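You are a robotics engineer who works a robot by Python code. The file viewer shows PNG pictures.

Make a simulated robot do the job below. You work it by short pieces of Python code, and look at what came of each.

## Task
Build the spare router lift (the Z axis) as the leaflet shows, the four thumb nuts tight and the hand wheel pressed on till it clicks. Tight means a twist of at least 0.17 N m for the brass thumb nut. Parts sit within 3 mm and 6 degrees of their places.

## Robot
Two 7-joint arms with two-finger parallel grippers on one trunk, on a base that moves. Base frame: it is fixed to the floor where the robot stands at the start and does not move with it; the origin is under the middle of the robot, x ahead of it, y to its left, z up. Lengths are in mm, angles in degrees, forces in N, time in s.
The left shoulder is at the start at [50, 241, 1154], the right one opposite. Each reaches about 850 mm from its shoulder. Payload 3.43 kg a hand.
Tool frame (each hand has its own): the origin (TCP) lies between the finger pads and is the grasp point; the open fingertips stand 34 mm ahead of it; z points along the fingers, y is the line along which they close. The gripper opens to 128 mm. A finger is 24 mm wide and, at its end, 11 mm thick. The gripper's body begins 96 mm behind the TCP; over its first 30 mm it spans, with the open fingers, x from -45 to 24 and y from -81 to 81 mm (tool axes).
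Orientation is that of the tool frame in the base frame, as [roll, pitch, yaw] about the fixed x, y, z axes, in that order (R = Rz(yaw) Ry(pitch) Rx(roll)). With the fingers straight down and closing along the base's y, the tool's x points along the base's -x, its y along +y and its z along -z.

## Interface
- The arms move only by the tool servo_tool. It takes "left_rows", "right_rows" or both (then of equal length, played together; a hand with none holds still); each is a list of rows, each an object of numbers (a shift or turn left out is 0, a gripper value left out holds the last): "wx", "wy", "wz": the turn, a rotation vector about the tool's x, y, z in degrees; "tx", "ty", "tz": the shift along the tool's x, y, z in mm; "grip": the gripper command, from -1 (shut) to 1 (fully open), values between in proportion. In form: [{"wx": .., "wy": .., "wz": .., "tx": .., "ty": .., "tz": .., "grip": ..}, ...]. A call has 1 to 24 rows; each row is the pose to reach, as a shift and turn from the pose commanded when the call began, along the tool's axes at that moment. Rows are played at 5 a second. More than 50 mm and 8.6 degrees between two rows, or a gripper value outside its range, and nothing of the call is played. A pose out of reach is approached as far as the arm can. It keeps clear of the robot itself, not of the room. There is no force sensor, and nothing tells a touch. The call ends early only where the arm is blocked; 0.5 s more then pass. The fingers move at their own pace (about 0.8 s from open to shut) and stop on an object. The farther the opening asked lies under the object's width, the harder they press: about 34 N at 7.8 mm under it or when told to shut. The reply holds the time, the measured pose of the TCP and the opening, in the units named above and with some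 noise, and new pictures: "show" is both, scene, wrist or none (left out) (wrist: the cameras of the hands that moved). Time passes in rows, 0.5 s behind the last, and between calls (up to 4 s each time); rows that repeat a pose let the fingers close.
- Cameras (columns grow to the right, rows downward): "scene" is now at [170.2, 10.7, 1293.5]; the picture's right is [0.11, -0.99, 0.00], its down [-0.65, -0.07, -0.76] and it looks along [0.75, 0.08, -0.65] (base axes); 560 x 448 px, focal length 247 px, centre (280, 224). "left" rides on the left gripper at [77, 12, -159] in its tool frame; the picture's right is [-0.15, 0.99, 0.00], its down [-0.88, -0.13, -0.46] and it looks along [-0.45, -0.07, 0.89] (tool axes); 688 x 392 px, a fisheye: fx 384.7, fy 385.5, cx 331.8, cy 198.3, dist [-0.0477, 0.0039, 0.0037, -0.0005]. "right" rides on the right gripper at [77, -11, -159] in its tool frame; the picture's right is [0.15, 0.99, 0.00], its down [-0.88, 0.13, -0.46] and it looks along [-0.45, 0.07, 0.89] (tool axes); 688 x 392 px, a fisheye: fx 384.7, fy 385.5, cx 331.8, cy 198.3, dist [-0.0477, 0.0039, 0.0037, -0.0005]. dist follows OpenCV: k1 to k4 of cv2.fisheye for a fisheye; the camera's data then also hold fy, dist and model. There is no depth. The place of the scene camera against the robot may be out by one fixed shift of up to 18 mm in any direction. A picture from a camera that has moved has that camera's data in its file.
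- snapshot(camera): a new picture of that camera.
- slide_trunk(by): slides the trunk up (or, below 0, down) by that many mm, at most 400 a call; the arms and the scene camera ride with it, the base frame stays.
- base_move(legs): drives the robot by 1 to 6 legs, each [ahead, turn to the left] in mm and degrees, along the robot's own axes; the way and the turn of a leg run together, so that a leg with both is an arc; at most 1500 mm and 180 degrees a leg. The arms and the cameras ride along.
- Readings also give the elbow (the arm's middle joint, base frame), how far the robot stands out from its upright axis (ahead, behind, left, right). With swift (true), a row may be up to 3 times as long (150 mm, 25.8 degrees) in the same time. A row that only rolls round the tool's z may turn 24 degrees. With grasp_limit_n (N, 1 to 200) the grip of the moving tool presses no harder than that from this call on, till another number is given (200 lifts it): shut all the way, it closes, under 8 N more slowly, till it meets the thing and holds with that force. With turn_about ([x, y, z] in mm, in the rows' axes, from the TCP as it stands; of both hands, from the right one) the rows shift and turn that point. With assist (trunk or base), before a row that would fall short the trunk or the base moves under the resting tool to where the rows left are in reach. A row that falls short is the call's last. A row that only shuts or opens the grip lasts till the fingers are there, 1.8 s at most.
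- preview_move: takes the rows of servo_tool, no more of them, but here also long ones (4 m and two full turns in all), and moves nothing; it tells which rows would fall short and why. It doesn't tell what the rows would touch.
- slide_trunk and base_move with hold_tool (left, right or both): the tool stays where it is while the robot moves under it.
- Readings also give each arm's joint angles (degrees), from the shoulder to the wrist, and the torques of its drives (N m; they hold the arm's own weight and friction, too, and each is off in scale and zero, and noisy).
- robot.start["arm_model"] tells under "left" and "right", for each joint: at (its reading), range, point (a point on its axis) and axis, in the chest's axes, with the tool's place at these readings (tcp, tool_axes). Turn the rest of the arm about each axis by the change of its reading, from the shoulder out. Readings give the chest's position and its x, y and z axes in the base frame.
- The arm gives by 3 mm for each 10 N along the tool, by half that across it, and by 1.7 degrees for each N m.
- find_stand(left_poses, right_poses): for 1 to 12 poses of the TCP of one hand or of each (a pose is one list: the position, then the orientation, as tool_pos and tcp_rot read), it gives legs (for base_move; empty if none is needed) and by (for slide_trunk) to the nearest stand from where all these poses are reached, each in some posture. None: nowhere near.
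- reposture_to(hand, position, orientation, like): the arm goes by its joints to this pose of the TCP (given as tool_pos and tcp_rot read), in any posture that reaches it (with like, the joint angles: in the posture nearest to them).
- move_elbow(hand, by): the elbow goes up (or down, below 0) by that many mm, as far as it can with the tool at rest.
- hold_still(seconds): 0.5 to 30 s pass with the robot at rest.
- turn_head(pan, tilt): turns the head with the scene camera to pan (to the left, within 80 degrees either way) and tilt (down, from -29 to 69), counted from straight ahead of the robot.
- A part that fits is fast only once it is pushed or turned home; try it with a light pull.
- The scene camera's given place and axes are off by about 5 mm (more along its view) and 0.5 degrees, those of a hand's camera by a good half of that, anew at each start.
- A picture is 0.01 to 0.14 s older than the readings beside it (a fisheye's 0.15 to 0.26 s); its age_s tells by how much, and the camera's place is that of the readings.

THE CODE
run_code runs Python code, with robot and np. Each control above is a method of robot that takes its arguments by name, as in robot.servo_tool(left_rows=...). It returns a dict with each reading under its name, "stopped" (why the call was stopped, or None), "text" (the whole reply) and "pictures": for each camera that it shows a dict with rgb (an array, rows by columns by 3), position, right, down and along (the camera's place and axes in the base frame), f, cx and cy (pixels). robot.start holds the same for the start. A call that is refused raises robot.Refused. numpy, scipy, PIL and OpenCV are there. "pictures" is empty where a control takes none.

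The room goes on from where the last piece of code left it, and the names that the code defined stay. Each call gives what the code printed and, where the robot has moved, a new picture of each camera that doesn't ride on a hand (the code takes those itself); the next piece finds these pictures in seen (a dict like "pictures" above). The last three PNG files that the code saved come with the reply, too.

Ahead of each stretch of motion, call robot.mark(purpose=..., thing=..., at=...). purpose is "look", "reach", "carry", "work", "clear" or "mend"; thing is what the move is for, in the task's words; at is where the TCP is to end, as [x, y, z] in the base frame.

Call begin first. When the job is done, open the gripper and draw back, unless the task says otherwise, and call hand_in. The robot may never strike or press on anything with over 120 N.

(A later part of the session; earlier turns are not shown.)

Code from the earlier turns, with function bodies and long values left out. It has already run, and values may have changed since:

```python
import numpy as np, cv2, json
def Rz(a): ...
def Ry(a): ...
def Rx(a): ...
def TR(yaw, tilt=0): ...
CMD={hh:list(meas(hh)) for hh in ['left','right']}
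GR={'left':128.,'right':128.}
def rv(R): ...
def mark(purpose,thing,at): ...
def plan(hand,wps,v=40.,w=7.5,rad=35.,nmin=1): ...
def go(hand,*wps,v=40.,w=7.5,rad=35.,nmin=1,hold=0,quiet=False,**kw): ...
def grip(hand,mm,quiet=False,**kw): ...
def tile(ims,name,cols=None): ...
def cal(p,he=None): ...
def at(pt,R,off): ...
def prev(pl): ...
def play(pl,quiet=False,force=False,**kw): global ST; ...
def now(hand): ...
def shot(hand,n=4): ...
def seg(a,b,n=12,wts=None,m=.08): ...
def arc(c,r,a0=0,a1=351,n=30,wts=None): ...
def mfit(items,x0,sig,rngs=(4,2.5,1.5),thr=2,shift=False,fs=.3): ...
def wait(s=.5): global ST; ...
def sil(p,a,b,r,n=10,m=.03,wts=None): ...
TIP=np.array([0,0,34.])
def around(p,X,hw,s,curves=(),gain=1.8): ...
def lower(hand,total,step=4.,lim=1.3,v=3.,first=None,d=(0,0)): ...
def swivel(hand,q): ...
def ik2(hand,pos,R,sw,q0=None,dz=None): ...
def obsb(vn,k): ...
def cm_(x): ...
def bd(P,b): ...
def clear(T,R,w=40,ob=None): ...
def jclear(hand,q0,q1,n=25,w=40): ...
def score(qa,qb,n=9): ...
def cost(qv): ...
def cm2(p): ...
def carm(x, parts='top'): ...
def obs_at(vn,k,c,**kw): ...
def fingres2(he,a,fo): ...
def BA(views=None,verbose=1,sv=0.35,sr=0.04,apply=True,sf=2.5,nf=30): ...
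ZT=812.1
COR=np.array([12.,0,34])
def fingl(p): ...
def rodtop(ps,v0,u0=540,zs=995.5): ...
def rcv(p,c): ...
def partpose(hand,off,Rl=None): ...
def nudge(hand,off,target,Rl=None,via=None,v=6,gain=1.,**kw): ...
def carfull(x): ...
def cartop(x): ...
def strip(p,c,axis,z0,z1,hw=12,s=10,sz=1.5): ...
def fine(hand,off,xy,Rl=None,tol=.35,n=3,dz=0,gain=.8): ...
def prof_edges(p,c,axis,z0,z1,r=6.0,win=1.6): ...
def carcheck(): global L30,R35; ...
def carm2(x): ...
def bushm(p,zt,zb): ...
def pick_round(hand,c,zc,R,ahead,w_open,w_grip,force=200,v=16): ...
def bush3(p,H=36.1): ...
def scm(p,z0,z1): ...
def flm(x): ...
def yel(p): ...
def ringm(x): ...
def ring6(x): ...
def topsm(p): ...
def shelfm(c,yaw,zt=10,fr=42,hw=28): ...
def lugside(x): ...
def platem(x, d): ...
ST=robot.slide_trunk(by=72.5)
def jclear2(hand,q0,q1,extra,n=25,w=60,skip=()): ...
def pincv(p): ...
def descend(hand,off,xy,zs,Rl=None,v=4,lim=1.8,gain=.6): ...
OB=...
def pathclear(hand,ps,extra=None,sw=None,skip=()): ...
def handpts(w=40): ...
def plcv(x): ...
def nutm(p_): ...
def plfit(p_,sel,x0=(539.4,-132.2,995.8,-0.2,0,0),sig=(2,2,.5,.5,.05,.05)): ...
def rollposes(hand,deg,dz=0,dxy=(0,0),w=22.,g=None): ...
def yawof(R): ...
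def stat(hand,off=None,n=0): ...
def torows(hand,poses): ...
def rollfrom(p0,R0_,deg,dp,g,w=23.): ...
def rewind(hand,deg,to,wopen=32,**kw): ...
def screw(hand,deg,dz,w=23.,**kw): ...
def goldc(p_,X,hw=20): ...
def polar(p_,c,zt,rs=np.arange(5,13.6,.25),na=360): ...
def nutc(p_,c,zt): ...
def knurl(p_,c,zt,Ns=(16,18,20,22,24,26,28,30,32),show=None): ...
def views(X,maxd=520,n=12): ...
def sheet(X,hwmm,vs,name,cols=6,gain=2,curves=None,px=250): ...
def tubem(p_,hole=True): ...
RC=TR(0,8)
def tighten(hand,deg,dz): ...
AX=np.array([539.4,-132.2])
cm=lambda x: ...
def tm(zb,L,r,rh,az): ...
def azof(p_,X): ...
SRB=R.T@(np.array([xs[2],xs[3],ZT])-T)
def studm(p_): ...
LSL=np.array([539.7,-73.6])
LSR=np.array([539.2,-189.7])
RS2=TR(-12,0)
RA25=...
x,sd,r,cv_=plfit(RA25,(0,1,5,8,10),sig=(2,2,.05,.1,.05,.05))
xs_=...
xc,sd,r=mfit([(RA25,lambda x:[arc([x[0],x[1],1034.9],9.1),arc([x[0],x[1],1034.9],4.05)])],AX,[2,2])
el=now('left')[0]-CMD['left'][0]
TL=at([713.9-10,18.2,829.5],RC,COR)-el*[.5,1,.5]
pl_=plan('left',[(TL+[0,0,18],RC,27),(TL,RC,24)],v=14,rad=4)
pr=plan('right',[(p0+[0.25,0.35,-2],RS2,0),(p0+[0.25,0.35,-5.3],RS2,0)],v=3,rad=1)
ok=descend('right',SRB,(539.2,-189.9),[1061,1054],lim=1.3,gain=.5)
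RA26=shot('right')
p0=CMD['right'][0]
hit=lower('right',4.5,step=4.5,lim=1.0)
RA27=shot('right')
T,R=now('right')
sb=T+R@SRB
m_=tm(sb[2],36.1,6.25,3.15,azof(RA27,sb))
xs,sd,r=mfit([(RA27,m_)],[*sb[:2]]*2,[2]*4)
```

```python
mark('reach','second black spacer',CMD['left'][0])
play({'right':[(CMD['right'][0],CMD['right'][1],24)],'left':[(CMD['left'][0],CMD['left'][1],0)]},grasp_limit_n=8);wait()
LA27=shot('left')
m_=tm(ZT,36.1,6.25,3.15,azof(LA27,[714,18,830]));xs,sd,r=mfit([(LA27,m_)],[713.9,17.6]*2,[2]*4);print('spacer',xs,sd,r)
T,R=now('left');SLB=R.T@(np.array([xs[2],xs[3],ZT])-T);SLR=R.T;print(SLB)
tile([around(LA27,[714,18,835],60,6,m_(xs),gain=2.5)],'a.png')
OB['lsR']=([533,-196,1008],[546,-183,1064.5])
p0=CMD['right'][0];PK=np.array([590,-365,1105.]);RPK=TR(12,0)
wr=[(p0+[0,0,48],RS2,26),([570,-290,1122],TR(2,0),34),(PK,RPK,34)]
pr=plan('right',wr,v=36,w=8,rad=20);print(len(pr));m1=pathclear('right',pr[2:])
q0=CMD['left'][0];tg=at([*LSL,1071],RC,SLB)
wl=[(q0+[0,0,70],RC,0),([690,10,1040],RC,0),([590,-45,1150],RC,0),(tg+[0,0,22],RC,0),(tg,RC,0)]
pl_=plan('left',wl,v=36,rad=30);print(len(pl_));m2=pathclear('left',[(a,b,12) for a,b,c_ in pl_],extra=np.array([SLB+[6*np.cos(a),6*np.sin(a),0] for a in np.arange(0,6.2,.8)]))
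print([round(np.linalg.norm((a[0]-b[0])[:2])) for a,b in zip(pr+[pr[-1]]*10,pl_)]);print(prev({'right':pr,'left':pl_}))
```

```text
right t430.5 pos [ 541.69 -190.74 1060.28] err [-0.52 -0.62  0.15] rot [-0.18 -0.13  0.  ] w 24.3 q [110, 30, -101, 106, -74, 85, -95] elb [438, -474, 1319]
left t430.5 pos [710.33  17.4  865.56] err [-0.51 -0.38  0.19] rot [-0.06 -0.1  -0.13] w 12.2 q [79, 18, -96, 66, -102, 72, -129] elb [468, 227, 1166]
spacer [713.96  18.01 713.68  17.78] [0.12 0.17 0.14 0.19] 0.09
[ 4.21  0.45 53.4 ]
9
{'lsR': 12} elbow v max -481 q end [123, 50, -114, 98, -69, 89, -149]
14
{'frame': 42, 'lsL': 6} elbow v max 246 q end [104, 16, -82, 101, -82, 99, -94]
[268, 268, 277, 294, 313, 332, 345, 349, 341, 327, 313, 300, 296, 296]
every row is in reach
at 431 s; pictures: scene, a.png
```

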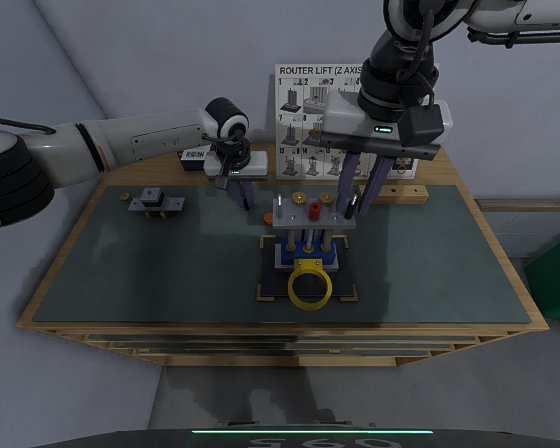

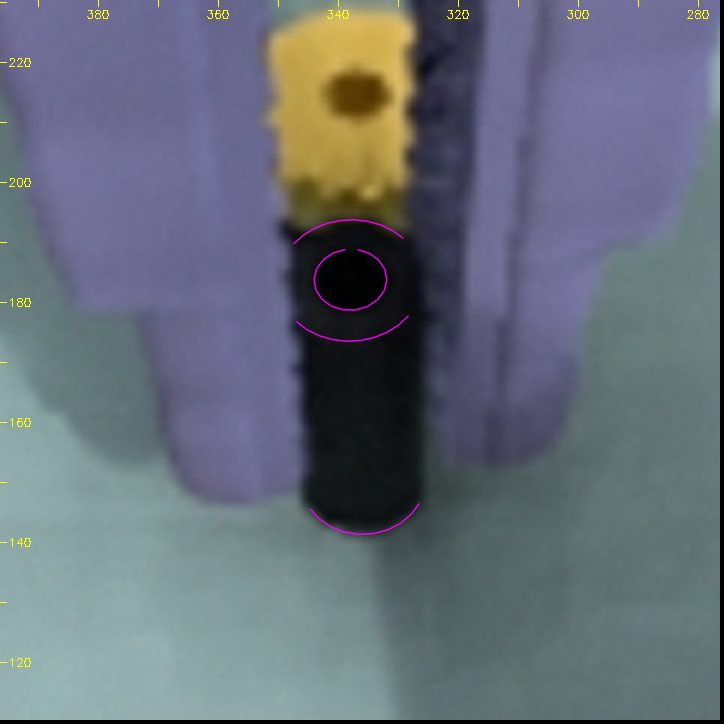

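```python
wr=[(p0+[0,0,60],RS2,26),([570,-290,1126],TR(2,0),34),(PK,RPK,34)]
pr=plan('right',wr,v=36,w=8,rad=20);print(len(pr));m1=pathclear('right',pr[2:])
mark('carry','second black spacer',at([*LSL,1008],RC,SLB))
play({'right':pr,'left':pl_});wait()
LA28=shot('left');RA28=shot('right')
T,R=now('left');sb=T+R@SLB;print('spacer bottom',sb,rv(R@SLR))
m_=tm(sb[2],36.1,6.25,3.15,azof(LA28,sb));xs,sd,r=mfit([(LA28,m_)],[*sb[:2]]*2,[2]*4);print('spacer',xs,sd,r)
x,sd,r,cv_=plfit(LA28,(0,1,6,8,10),sig=(2,2,.05,.1,.05,.05));print(x,sd,r)
xs_,sd,r=mfit([(LA28,lambda x:sil(LA28,[x[0],x[1],1012],[x[0],x[1],1050],2.9,14)+[arc([x[0],x[1],1007.8],2.9,130,230,8)])],LSL,[1,1],rngs=(1.5,1.5));print('stud',xs_,sd,r)
xc,sd,r=mfit([(LA28,lambda x:[arc([x[0],x[1],1034.9],9.1),arc([x[0],x[1],1034.9],4.05)])],AX,[2,2]);print('coupler top',xc,sd,r)
tile([around(LA28,[*LSL,1050],100,4,cv_+m_(xs)+studm(LA28)([*LSL,1064,2.8]),gain=1.6),around(RA28,[539,-132,1050],100,4,gain=1.6)],'a.png')
```

```text
9
{'lsR': 21} elbow v max -476 q end [123, 50, -114, 98, -69, 89, -149]
right t434.3 pos [ 591.05 -365.44 1105.76] err [ 1.05 -0.44  0.76] rot [-0.18  0.04 -0.17] w 34.2 q [113, 52, -100, 97, -75, 96, -147] elb [372, -562, 1304]
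left t434.3 pos [ 535.86  -72.72 1123.29] err [-0.57  1.33 -1.17] rot [ 0.02  0.03 -0.08] w 12.2 q [105, 17, -83, 101, -81, 98, -94] elb [464, 222, 1308]
spacer bottom [ 539.43  -71.82 1069.87] [0.07 0.13 0.05]
spacer [539.68 -71.71 539.45 -71.81] [0.11 0.15 0.14 0.19] 0.08
[ 538.9  -131.84  995.82   -0.15   -0.01   -0.  ] [0.13 0.2  0.08 0.12 0.06 0.06] 0.52
stud [539.1  -73.26] [0.2  0.19] 0.19
coupler top [ 539.44 -131.43] [0.09 0.09] 0.15
at 435 s; pictures: scene, a.png
```

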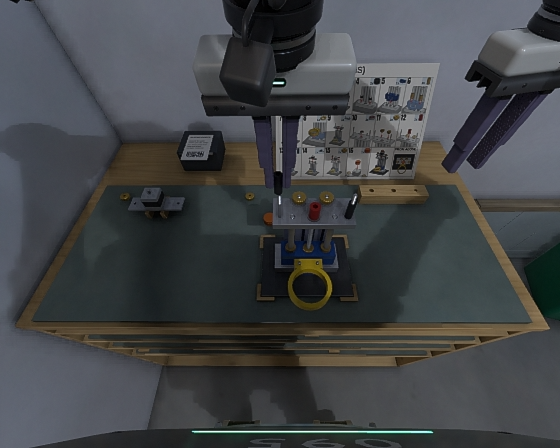

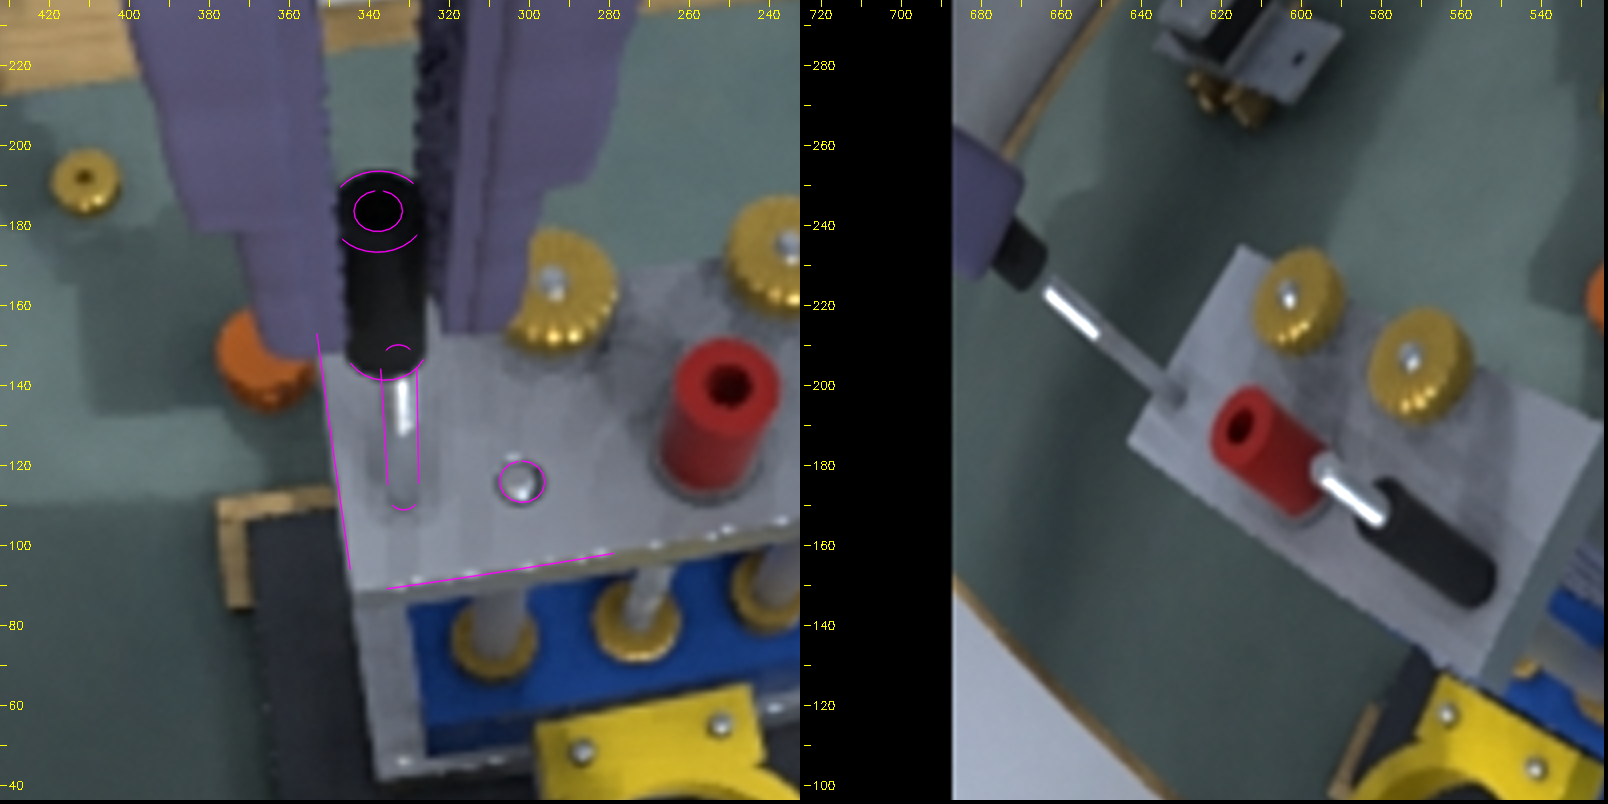

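```python
ok=descend('left',SLB,(539.2,-73.4),[1066,1061,1053],lim=1.5,gain=.55);print(ok)
wait();LA29=shot('left');RA29=shot('right');T,R=now('left');sb=T+R@SLB
m_=tm(sb[2],36.1,6.25,3.15,azof(LA29,sb));xs,sd,r=mfit([(LA29,m_)],[*sb[:2]]*2,[2]*4);print('spacer',sb,xs,sd,r)
tile([around(LA29,sb+[0,0,12],50,7,m_([*sb[:2]]*2),gain=2),around(RA29,[539,-74,1040],50,7,gain=1.6)],'a.png')
```

```text
to 1066 part [ 539.44  -73.52 1066.19] rot None err [-0.26  0.93 -0.94]
to 1061 part [ 539.09  -74.35 1061.12] rot None err [-0.59  0.09 -0.82]
to 1053 part [ 538.95  -74.62 1054.76] rot None err [-0.73 -0.69  0.94]
False
spacer [ 539.35  -74.2  1054.41] [539.59 -74.07 539.5  -74.15] [0.11 0.14 0.16 0.22] 0.08
at 438 s; pictures: scene, a.png
```

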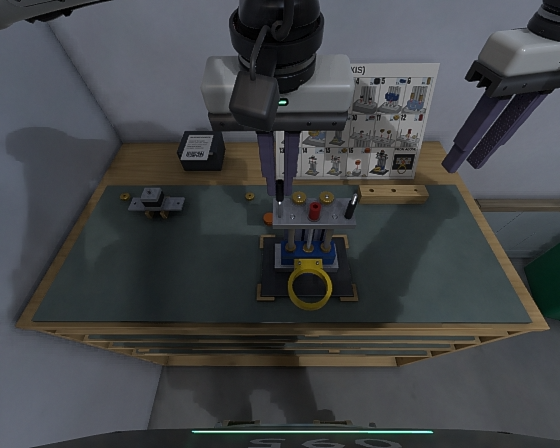

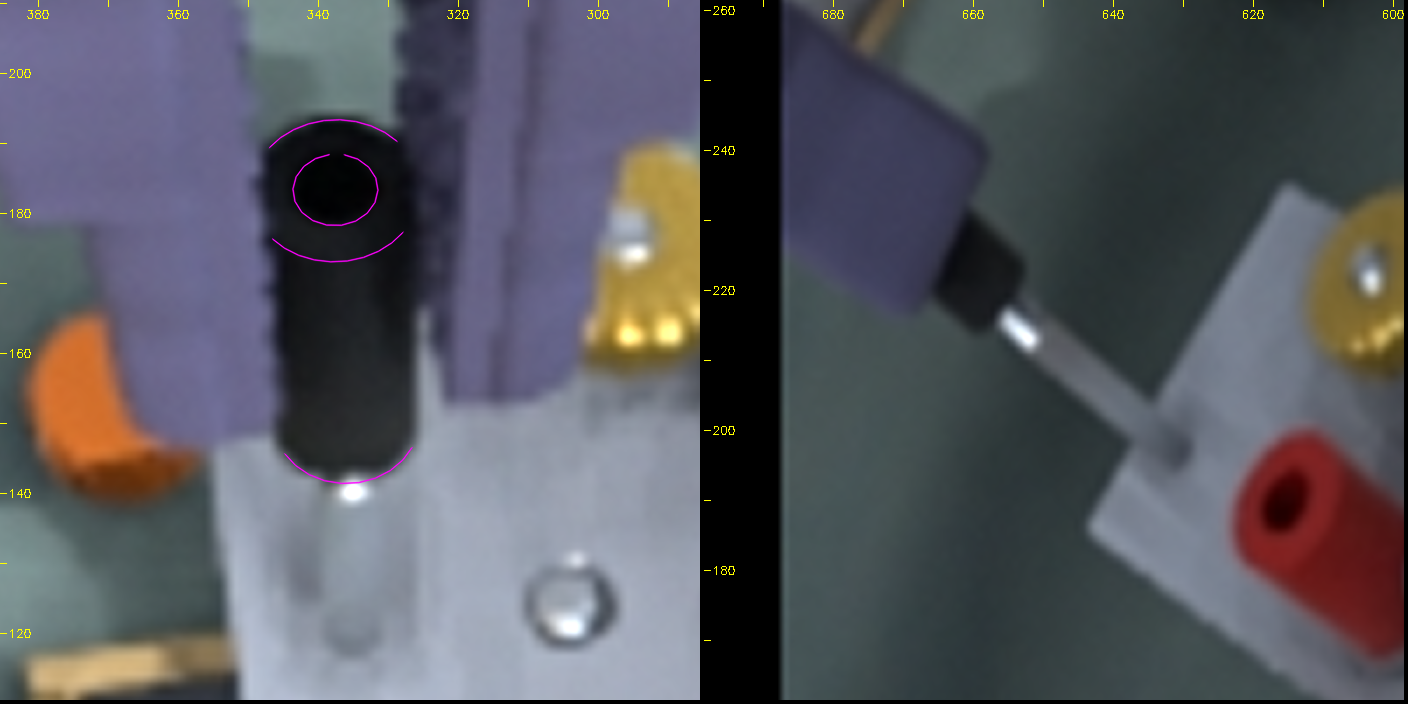

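```python
p0=CMD['left'][0]
go('left',(p0+[0.2,0.6,-10],),(p0+[0.2,0.6,1011-sb[2]],),v=9,rad=3);print(partpose('left',SLB))
hit=lower('left',4.8,step=4.8,lim=1.0);print(hit,partpose('left',SLB))
wait();LA30=shot('left');RA30=shot('right');T,R=now('left');sb=T+R@SLB
m_=tm(sb[2],36.1,6.25,3.15,azof(LA30,sb));xs,sd,r=mfit([(LA30,m_)],[*sb[:2]]*2,[2]*4);print('spacer',sb,xs,sd,r)
tile([around(LA30,sb+[0,0,12],50,7,m_([*sb[:2]]*2),gain=2),around(RA30,[539,-74,1030],50,7,gain=1.6)],'a.png')
```

```text
left t439.9 pos [ 536.14  -74.19 1064.5 ] err [-0.49 -0.44  0.62] rot [ 0.02  0.   -0.09] w 12.2 q [100, 17, -87, 105, -88, 93, -92] elb [474, 223, 1281]
(array([ 539.41,  -73.73, 1011.03]), None)
down 4.8 z 1061.6 err [-0.29 -0.5   2.53] rot [-0.05 -0.14 -0.07]
True (array([ 539.75,  -73.85, 1008.15]), None)
spacer [ 539.77  -73.87 1008.08] [539.92 -73.78 539.84 -73.86] [0.12 0.14 0.15 0.2 ] 0.19
at 441 s; pictures: scene, a.png
```

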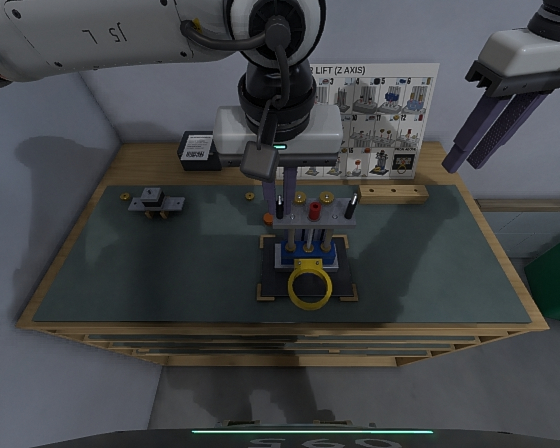

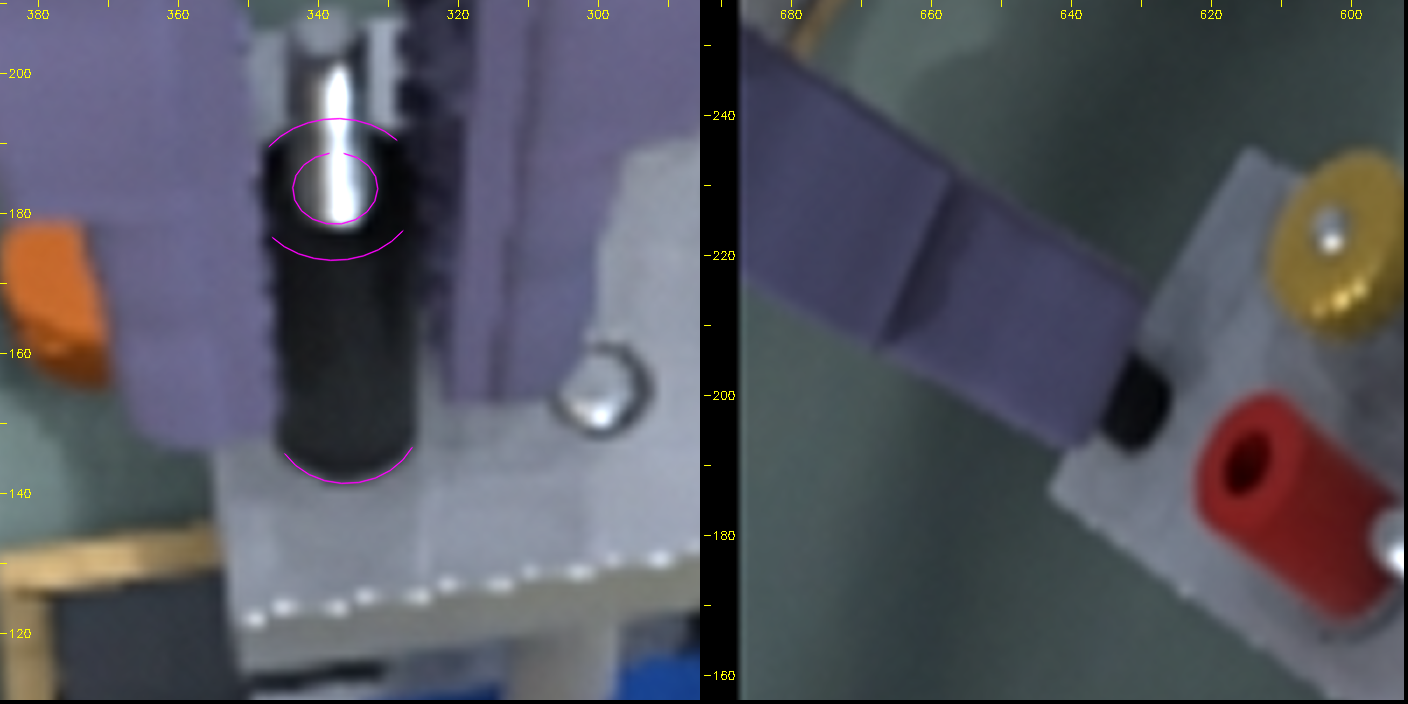

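```python
allp={k:v for k,v in globals().items() if isinstance(v,dict) and 'rgb' in v and k[0] in 'LRS' and 'T' in v and k not in('RL',)}
vs=views([711.6,257.4,855],maxd=480,n=40);print(vs)
seen_=set();vv=[]
for v_ in vs:
    if v_[0] not in seen_: seen_.add(v_[0]);vv.append(v_)
sheet([711.6,257.4,855],75,vv[:12],'a.png',4,px=380)
```

```text
[(190, 'LA18', 52), (223, 'LA17', 58), (267, 'L13', 21), (297, 'L12', 30), (318, 'LA25', 38), (321, 'L47', 45), (321, 'L49', 45), (469, 'L27', 63), (469, 'L28', 63), (469, 'L29', 63), (469, 'L30', 63), (469, 'L31', 63), (469, 'L32', 63), (469, 'L33', 63), (469, 'L35', 63), (469, 'L36', 63), (469, 'L37', 63), (470, 'L34', 63), (470, 'L38', 63), (470, 'L39', 63)]
at 441 s; pictures: a.png
```

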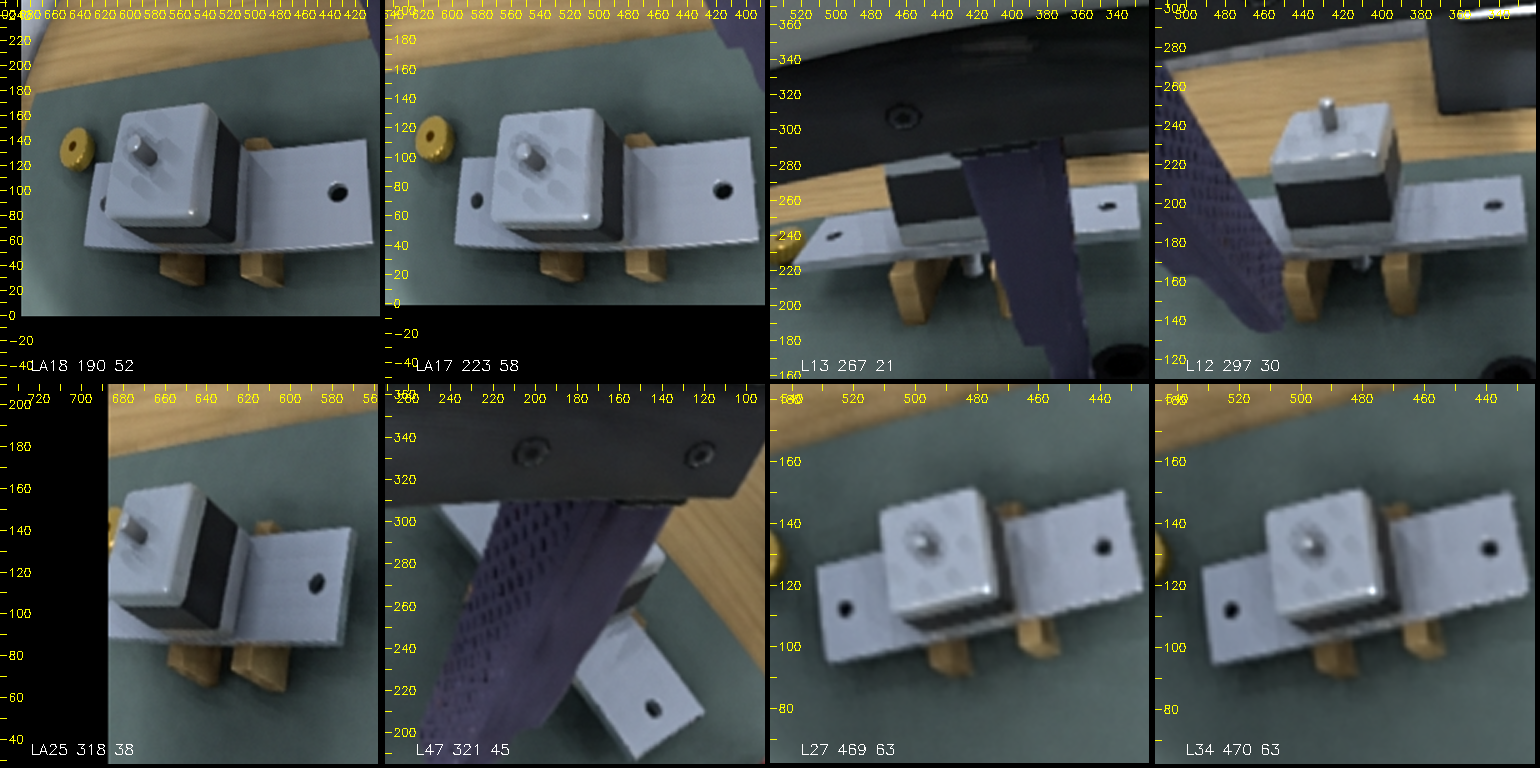

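```python
def motm(x,d,sel=None,p_=None):
    # x: u,v,z(top of plate),yaw,pitch,roll ; d: half width, half length, hole r, body half, body height, shaft r, shaft top
    Rm=Rz(x[3])@Ry(x[4])@Rx(x[5]);c=np.array(x[:3]);w_,l_,rh,b,H=d[:5]
    cs={'hR':arc([0,-58,0],rh,n=16),'hL':arc([0,58,0],rh,n=16),'eR':seg([-w_,-l_,0],[w_,-l_,0],8),'eL':seg([-w_,l_,0],[w_,l_,0],8),
        'fR':seg([w_,-l_,0],[w_,-36,0],8),'fL':seg([w_,l_,0],[w_,45,0],6),'nR':seg([-w_,-l_,0],[-w_,-30,0],8),'nL':seg([-w_,l_,0],[-w_,30,0],8),
        'bf':seg([b,-15,H],[b,15,H],8),'bL':seg([-15,b,H],[15,b,H],8)}
    o=[(P_@Rm.T+c,T_@Rm.T,None) for k,(P_,T_,_) in cs.items() if sel is None or k in sel]
    if p_ is not None: o+=sil(p_,c+Rm@[0,0,H+2],c+Rm@[0,0,d[6]-1],d[5],6)
    return o
SEL={'LA18':('hR','eR','fR','nR','nL','bf','bL'),'LA17':('hR','hL','eR','eL','fR','nR','nL','bf','bL'),'L13':('hR','hL','eR','fR'),'L12':('hR','eR','fR','bf','bL'),'LA25':('hR','eR','fR','nR','bf'),'L49':('hR','eR','fR','nR'),'L27':('hR','hL','eR','eL','fR','nR','nL','bf','bL')}
mk=lambda k:(allp[k],lambda y:motm([y[0],y[1],y[2],y[3],0,0],[*y[4:10],y[8]+12],SEL[k],allp[k] if k in('LA18','LA17','L12','LA25') else None))
y=[711.6,257.4,841,-.3,22,70,3.3,21,39,2.6]
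for it in range(2): y,sd,r=mfit([mk(k) for k in SEL],y,[2,2,1,1,2,2,.5,1,3,.5],shift=.5,rngs=(4,2.5,1.5))
print(y,sd,r);MOT=y
ims=[]
for k in SEL:
    d_=np.linalg.norm(cal(allp[k])['position']-y[:3]);hw=72*385/d_
    ims.append(around(allp[k],[y[0],y[1],855],hw,200/hw,mk(k)[1](y),gain=1.8))
tile(ims,'a.png',4)
ax=lambda z0,z1:[seg([y[0],y[1],z],[y[0],y[1]+8,z],4) for z in np.arange(z0,z1,5)]
tile([around(allp[k],[y[0],y[1],z],30,10,cs_,gain=2.2) for k,z,cs_ in (('L13',825,ax(815,840)),('L12',825,ax(815,840)),('L12',888,ax(880,900)))],'b.png')
```

```text
[712.03 257.89 841.06  -0.32  21.09  70.1    3.55  20.63  38.99   3.07] [0.2  0.35 0.24 0.05 0.05 0.08 0.04 0.24 0.36 0.07] 0.18
at 441 s; pictures: a.png, b.png
```

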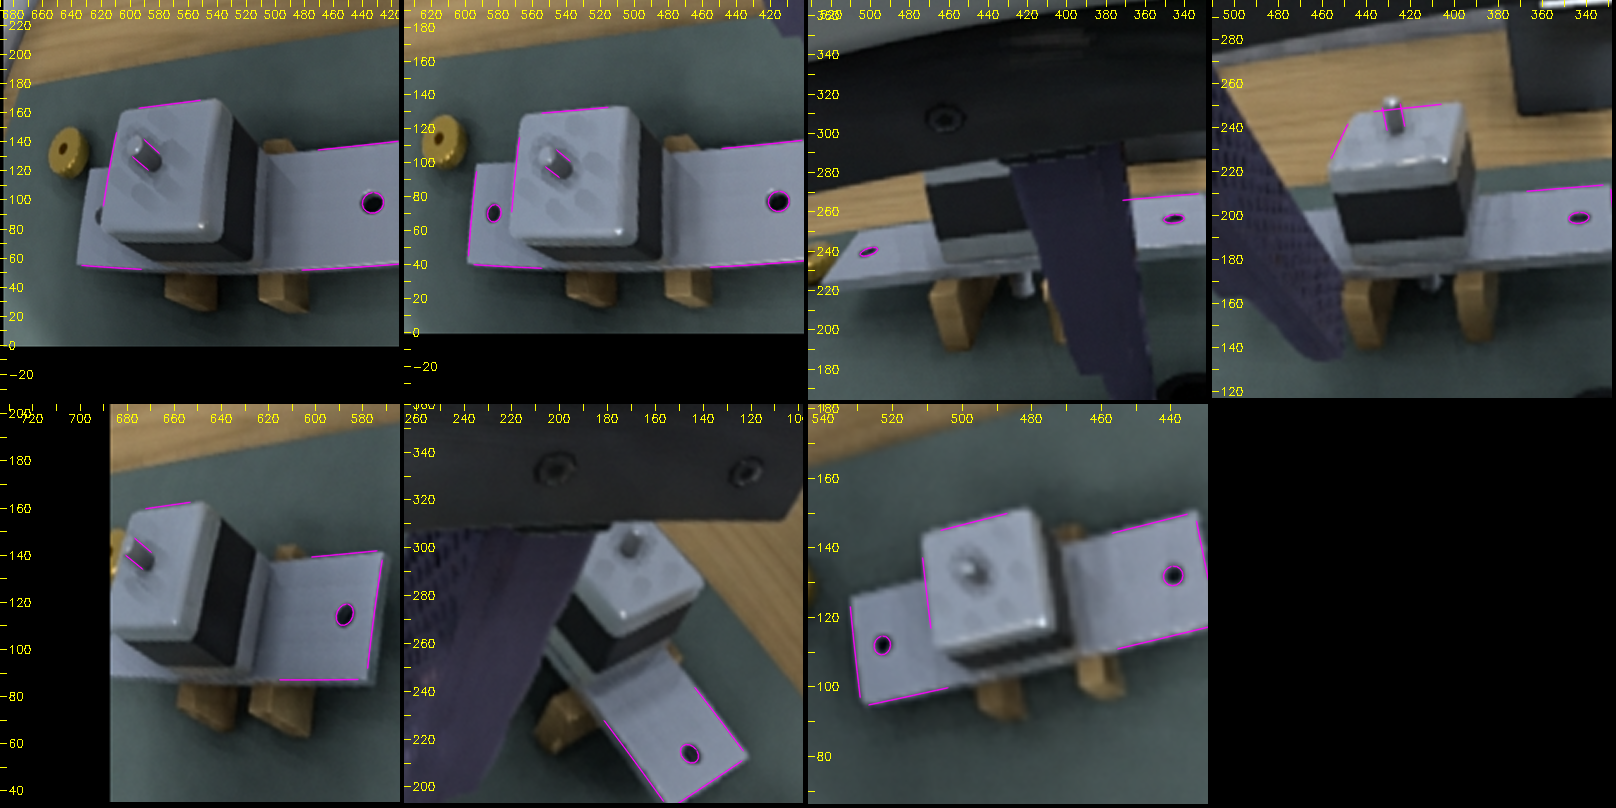

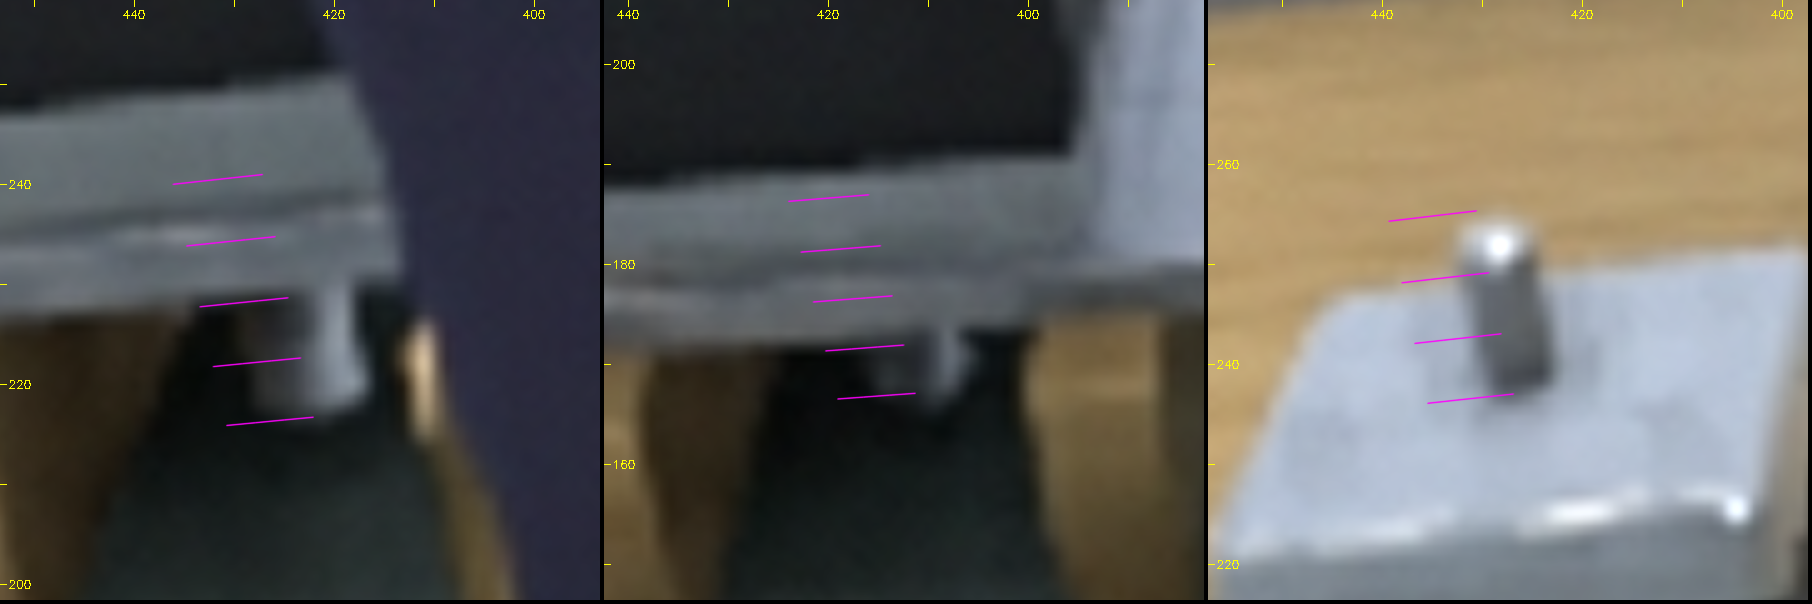

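```python
qn=np.array(ST['left_joint angles']);print('swivel now',swivel('left',qn))
for nm,pt,opts in (('motor',[712,257.9,856],[(0,8),(180,0),(180,-8)]),('motor@asm',[539.4,-132,1065],[(0,8),(180,0),(180,-8)]),('n3',[751.1,12.6,814.6],[(180,0),(200,0),(250,0)]),('n4',[753,367.2,814.6],[(180,0),(180,-8),(180,-12),(200,-12),(0,12),(20,12)]),('nutL',[539.7,-73.6,1053],[(250,0),(180,0),(0,0),(-60,0)])):
    for yaw,tilt in opts:
        R=TR(yaw,tilt);T=at(pt,R,TIP);o=[]
        for sw in (-25,-5,15):
            q0=qn.copy();q0[6]=np.clip(-120+yaw,-170,170)
            q,e,el,s=ik2('left',T,R,sw,q0);o.append('%s e%.0f elb v%d'%(np.round(q).astype(int).tolist(),e,el[1]))
        print(nm,yaw,tilt,'wrist',round(np.linalg.norm(T-236*R[:,2]-[175,151,1228])),' | '.join(o))
```

```text
swivel now 3.7480885673199213
motor 0 8 wrist 521 [58, 42, -53, 71, -120, 87, -160] e0 elb v344 | [72, 46, -79, 71, -104, 76, -155] e0 elb v360 | [88, 45, -108, 71, -88, 65, -154] e0 elb v358
motor 180 0 wrist 557 [64, 35, -57, 56, -117, 92, 15] e0 elb v316 | [75, 38, -81, 56, -99, 83, 18] e0 elb v328 | [87, 38, -106, 56, -82, 74, 18] e0 elb v326
motor 180 -8 wrist 521 [58, 41, -53, 71, -120, 87, 20] e0 elb v344 | [72, 46, -79, 71, -104, 76, 25] e0 elb v360 | [88, 45, -108, 71, -88, 65, 26] e0 elb v358
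motor@asm 0 8 wrist 445 [85, 2, -65, 94, -103, 114, -93] e0 elb v141 | [96, 5, -77, 94, -91, 103, -91] e0 elb v160 | [110, 7, -93, 94, -78, 88, -93] e0 elb v166
motor@asm 180 0 wrist 474 [86, 1, -65, 86, -97, 114, 83] e0 elb v137 | [96, 4, -78, 86, -84, 103, 83] e0 elb v155 | [110, 5, -94, 86, -70, 89, 80] e0 elb v160
motor@asm 180 -8 wrist 445 [85, 2, -65, 94, -103, 114, 87] e0 elb v141 | [96, 5, -77, 94, -91, 103, 89] e0 elb v160 | [110, 7, -93, 94, -78, 88, 87] e0 elb v166
n3 180 0 wrist 610 [73, -5, -69, 17, -117, 80, 21] e0 elb v103 | [76, -5, -88, 17, -97, 77, 22] e0 elb v104 | [79, -5, -108, 17, -77, 74, 22] e0 elb v103
n3 200 0 wrist 610 [73, -5, -69, 17, -117, 80, 41] e0 elb v103 | [76, -5, -88, 17, -97, 77, 42] e0 elb v105 | [79, -5, -108, 17, -77, 74, 42] e0 elb v103
n3 250 0 wrist 610 [73, -5, -69, 17, -117, 80, 91] e0 elb v103 | [76, -5, -88, 17, -97, 77, 92] e0 elb v105 | [79, -5, -108, 17, -77, 74, 92] e0 elb v103
n4 180 0 wrist 634 [74, 23, -61, 8, -114, 76, -17] e17 elb v257 | [75, 24, -84, 8, -92, 75, -17] e17 elb v257 | [77, 23, -110, 8, -67, 73, -17] e17 elb v257
n4 180 -8 wrist 600 [66, 34, -55, 30, -116, 75, -8] e0 elb v308 | [72, 36, -78, 30, -98, 70, -7] e0 elb v315 | [78, 36, -101, 30, -78, 65, -7] e0 elb v315
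n4 180 -12 wrist 584 [61, 39, -52, 42, -118, 73, -3] e0 elb v333 | [69, 42, -76, 42, -100, 66, -1] e0 elb v343 | [78, 42, -101, 42, -81, 59, -1] e0 elb v344
n4 200 -12 wrist 581 [60, 38, -53, 44, -123, 74, 21] e0 elb v329 | [69, 41, -77, 44, -105, 67, 24] e0 elb v340 | [79, 41, -102, 44, -87, 59, 25] e0 elb v340
n4 0 12 wrist 584 [72, 46, -85, 52, -98, 62, -171] e17 elb v360 | [75, 46, -92, 51, -94, 60, -171] e17 elb v360 | [78, 46, -99, 51, -89, 58, -171] e17 elb v359
n4 20 12 wrist 581 [60, 38, -53, 44, -123, 74, -159] e0 elb v329 | [69, 41, -77, 44, -105, 67, -156] e0 elb v340 | [79, 41, -102, 44, -87, 59, -155] e0 elb v340
nutL 250 0 wrist 439 [83, 11, -65, 96, -95, 114, 152] e0 elb v194 | [95, 15, -79, 96, -84, 102, 152] e0 elb v213 | [110, 16, -97, 96, -71, 87, 148] e0 elb v216
nutL 180 0 wrist 439 [83, 11, -65, 96, -95, 114, 82] e0 elb v194 | [95, 15, -79, 96, -84, 102, 82] e0 elb v213 | [110, 16, -97, 96, -71, 87, 78] e0 elb v216
nutL 0 0 wrist 439 [83, 11, -65, 96, -95, 114, -98] e0 elb v194 | [95, 15, -79, 96, -84, 102, -98] e0 elb v213 | [110, 16, -97, 96, -71, 87, -102] e0 elb v216
nutL -60 0 wrist 439 [83, 11, -65, 96, -95, 114, -158] e0 elb v194 | [95, 15, -79, 96, -84, 102, -158] e0 elb v213 | [110, 16, -97, 96, -71, 87, -162] e0 elb v216
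at 441 s; pictures: none, as the robot has not moved
```

```python
OB['lsL']=([533,-80,1008],[546,-67,1064.5])
q0=CMD['left'][0];RM=TR(-0.3,8);TM=at([713.5,257.9,856],RM,TIP)
GR['left']=24
wl=[(q0+[0,0,62],RC,26),([640,110,1105],RC,50),(TM+[-6,-4,110],RM,64),(TM+[0,0,40],RM,64)]
pl_=plan('left',wl,v=40,rad=22);GR['left']=0;print(len(pl_));m2=pathclear('left',pl_[2:])
if m2>5:
    mark('clear','second black spacer',q0+[0,0,62])
    grip('left',24,quiet=True,grasp_limit_n=200)
    mark('reach','motor plate',TM)
    play({'left':pl_});wait();print(ST['stands out'])
    LA31=shot('left');MD=[*MOT[4:10],MOT[8]+12]
    m_=lambda x:motm(x,MD,('hR','hL','eR','eL','nR','nL'))
    x,sd,r=mfit([(LA31,m_)],[712,257.9,841.06,-.3,0,0],[2,2,.05,1,.05,.05]);print(x,sd,r)
    tile([around(LA31,[712,258,850],150,3.2,motm(x,MD,None,LA31),gain=1.6)],'a.png')
```

```text
16
{'lsL': 19, 'motor': 9} elbow v max 372 q end [85, 47, -93, 72, -95, 75, -154]
left t445.9 pos [709.25 256.98 930.38] err [ 0.48 -0.94  0.72] rot [ 0.22 -0.02  0.05] w 64.0 q [83, 47, -91, 73, -96, 76, -154] elb [399, 362, 1201]
[614.0, 280.0, 515.0, 539.0]
[712.1  257.82 841.08  -0.36  -0.    -0.  ] [0.09 0.08 0.07 0.09 0.06 0.06] 0.12
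at 446 s; pictures: scene, a.png
```

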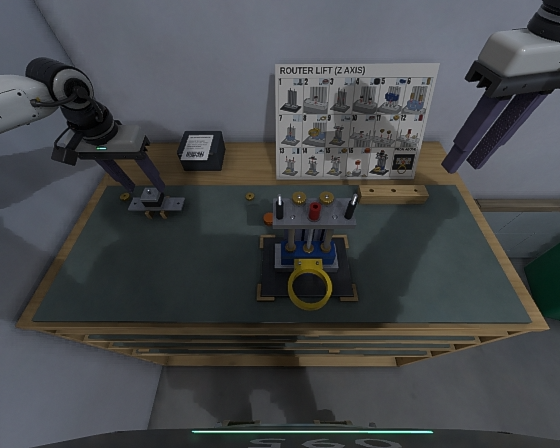

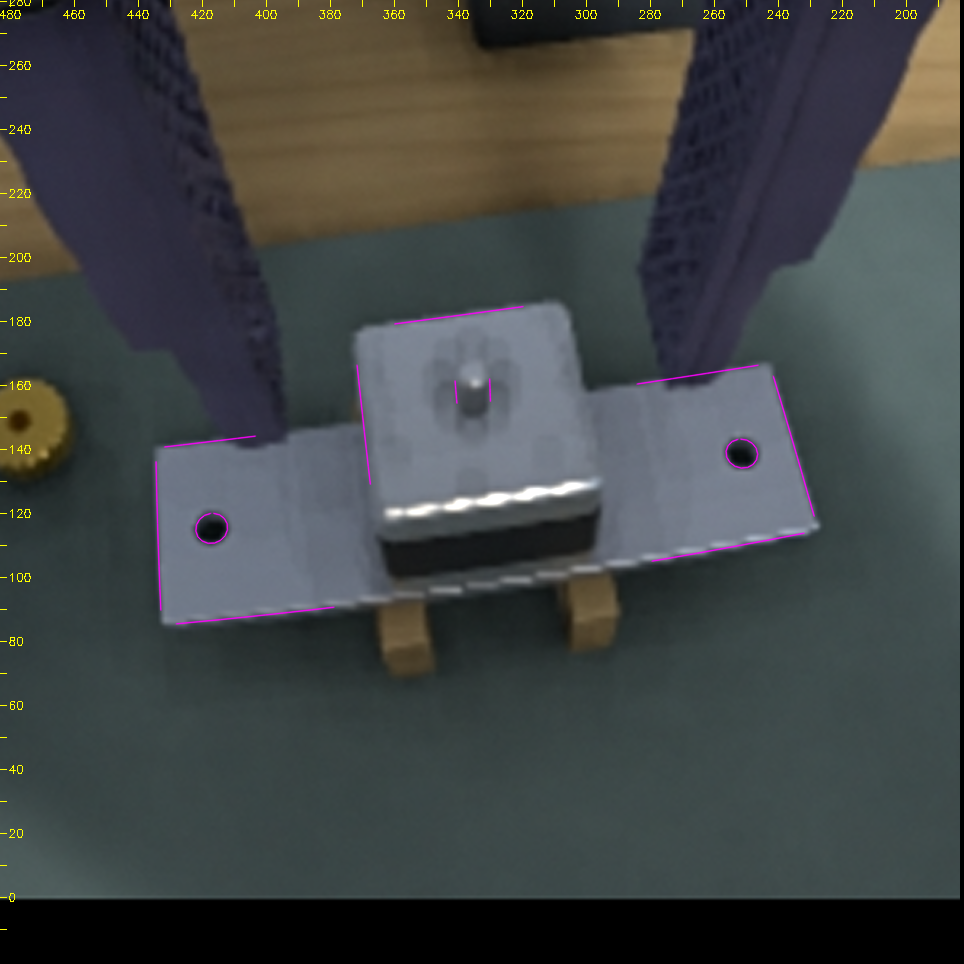

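```python
el=now('left')[0]-CMD['left'][0]
TM=at([713.6,257.8,855],RM,TIP)-el*[.5,.5,.7]
go('left',(TM+[0,0,20],RM,60),(TM,RM,52),v=14,rad=4)
grip('left',0,grasp_limit_n=34);wait()
LA32=shot('left')
x,sd,r=mfit([(LA32,m_)],[712,257.9,841.06,-.3,0,0],[2,2,.1,1,.3,.3]);print(x,sd,r)
T,R=now('left');MB=R.T@(x[:3]-T);MR=R.T@Rz(x[3])@Ry(x[4])@Rx(x[5]);print(MB)
tile([around(LA32,[712,258,850],150,3.2,motm(x,MD,None,LA32),gain=1.6)],'a.png')
```

```text
left t448.5 pos [708.7  257.64 888.23] err [-0.03 -0.38  0.1 ] rot [0.04 0.11 0.03] w 51.7 q [79, 46, -92, 70, -97, 71, -155] elb [400, 362, 1184]
left t449.3 pos [708.97 257.94 888.97] err [ 0.24 -0.08  0.84] rot [0.15 0.07 0.08] w 41.4 q [79, 46, -92, 70, -98, 71, -155] elb [401, 360, 1186]
[711.57 258.46 840.91  -0.32  -0.09   0.01] [0.13 0.13 0.2  0.17 0.37 0.32] 0.19
[ 3.49  0.41 47.38]
at 450 s; pictures: scene, a.png
```

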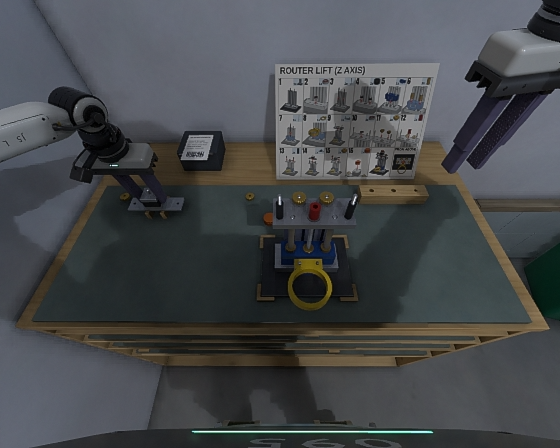

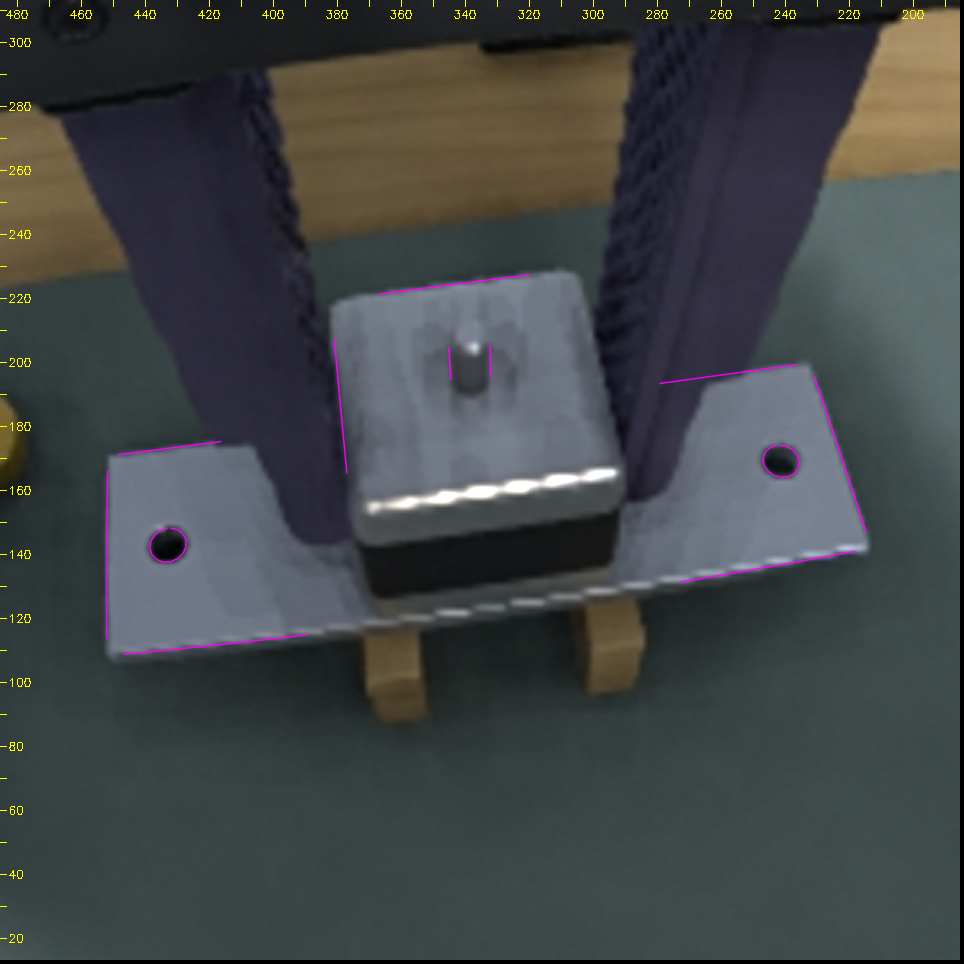

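```python
MC=np.array([539.5,-131.85]);RT=Rz(-0.2)@MR.T;q0=CMD['left'][0]
tg=at([*MC,1078],RT,MB)
wl=[(q0+[0,0,70],RM,0),([660,150,1085],RM,0),([560,-70,1172],RT,0),(tg+[0,0,38],RT,0),(tg,RT,0)]
pl_=plan('left',wl,v=32,rad=30);print(len(pl_))
ex=np.array([MB+MR@np.array(v_) for v_ in [[a,b,-6] for a in (-21,0,21) for b in np.linspace(-70,70,15)]+[[0,0,-25]]])
OB.pop('motor');OB.pop('mplate');OB['rests']=([680,230,810],[745,286,835])
m2=pathclear('left',[(a,b,42) for a,b,c_ in pl_[2:]],extra=ex)
if m2>5:
    mark('carry','motor plate',at([*MC,1050],RT,MB))
    play({'left':pl_});wait()
    LA33=shot('left');RA33=shot('right')
    c,r_=partpose('left',MB,MR);print(c,r_)
    x,sd,r=mfit([(LA33,m_)],[*c,r_[2],r_[1],r_[0]],[2,2,.3,1,.5,.5]);print('motor',x,sd,r)
    xp,sd,r,cv_=plfit(LA33,(5,6,8,10),sig=(2,2,.05,.2,.05,.05));print('top plate',xp,sd,r)
    st=[c_ for s in (LSL,LSR) for c_ in [arc([*s,1064],2.8),arc([*s,1043.8],6.2),arc([*s,1007.8],6.2)]]+[arc([*AX,1034.9],9),arc([*AX,1034.9],4)]
    sh=[arc(x[:3]-[0,0,25],4)]
    tile([around(LA33,[*MC,1060],140,3.2,motm(x,MD,None,LA33)+st+cv_,gain=1.6),around(RA33,[*MC,1060],90,5,motm(x,MD)+st+sh,gain=1.6)],'a.png')
```

```text
21
{'frame': 44, 'lsR': 8, 'lsL': 8, 'nutR': 38, 'nutL': 38, 'screw': 18, 'rests': 43} elbow v max 369 q end [104, 6, -82, 92, -83, 99, -93]
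left t454.5 pos [ 536.74 -132.02 1125.91] err [0.19 0.34 0.49] rot [ 0.03 -0.03 -0.11] w 41.4 q [106, 6, -84, 92, -81, 97, -94] elb [473, 162, 1318]
[ 539.74 -131.46 1078.39] [ 0.05 -0.11 -0.37]
motor [ 539.76 -131.57 1078.03   -0.36   -0.31    0.14] [0.16 0.19 0.25 0.23 0.56 0.47] 0.25
top plate [ 539.01 -131.53  995.8    -0.3    -0.      0.  ] [0.16 0.18 0.06 0.17 0.06 0.06] 0.29
at 455 s; pictures: scene, a.png
```

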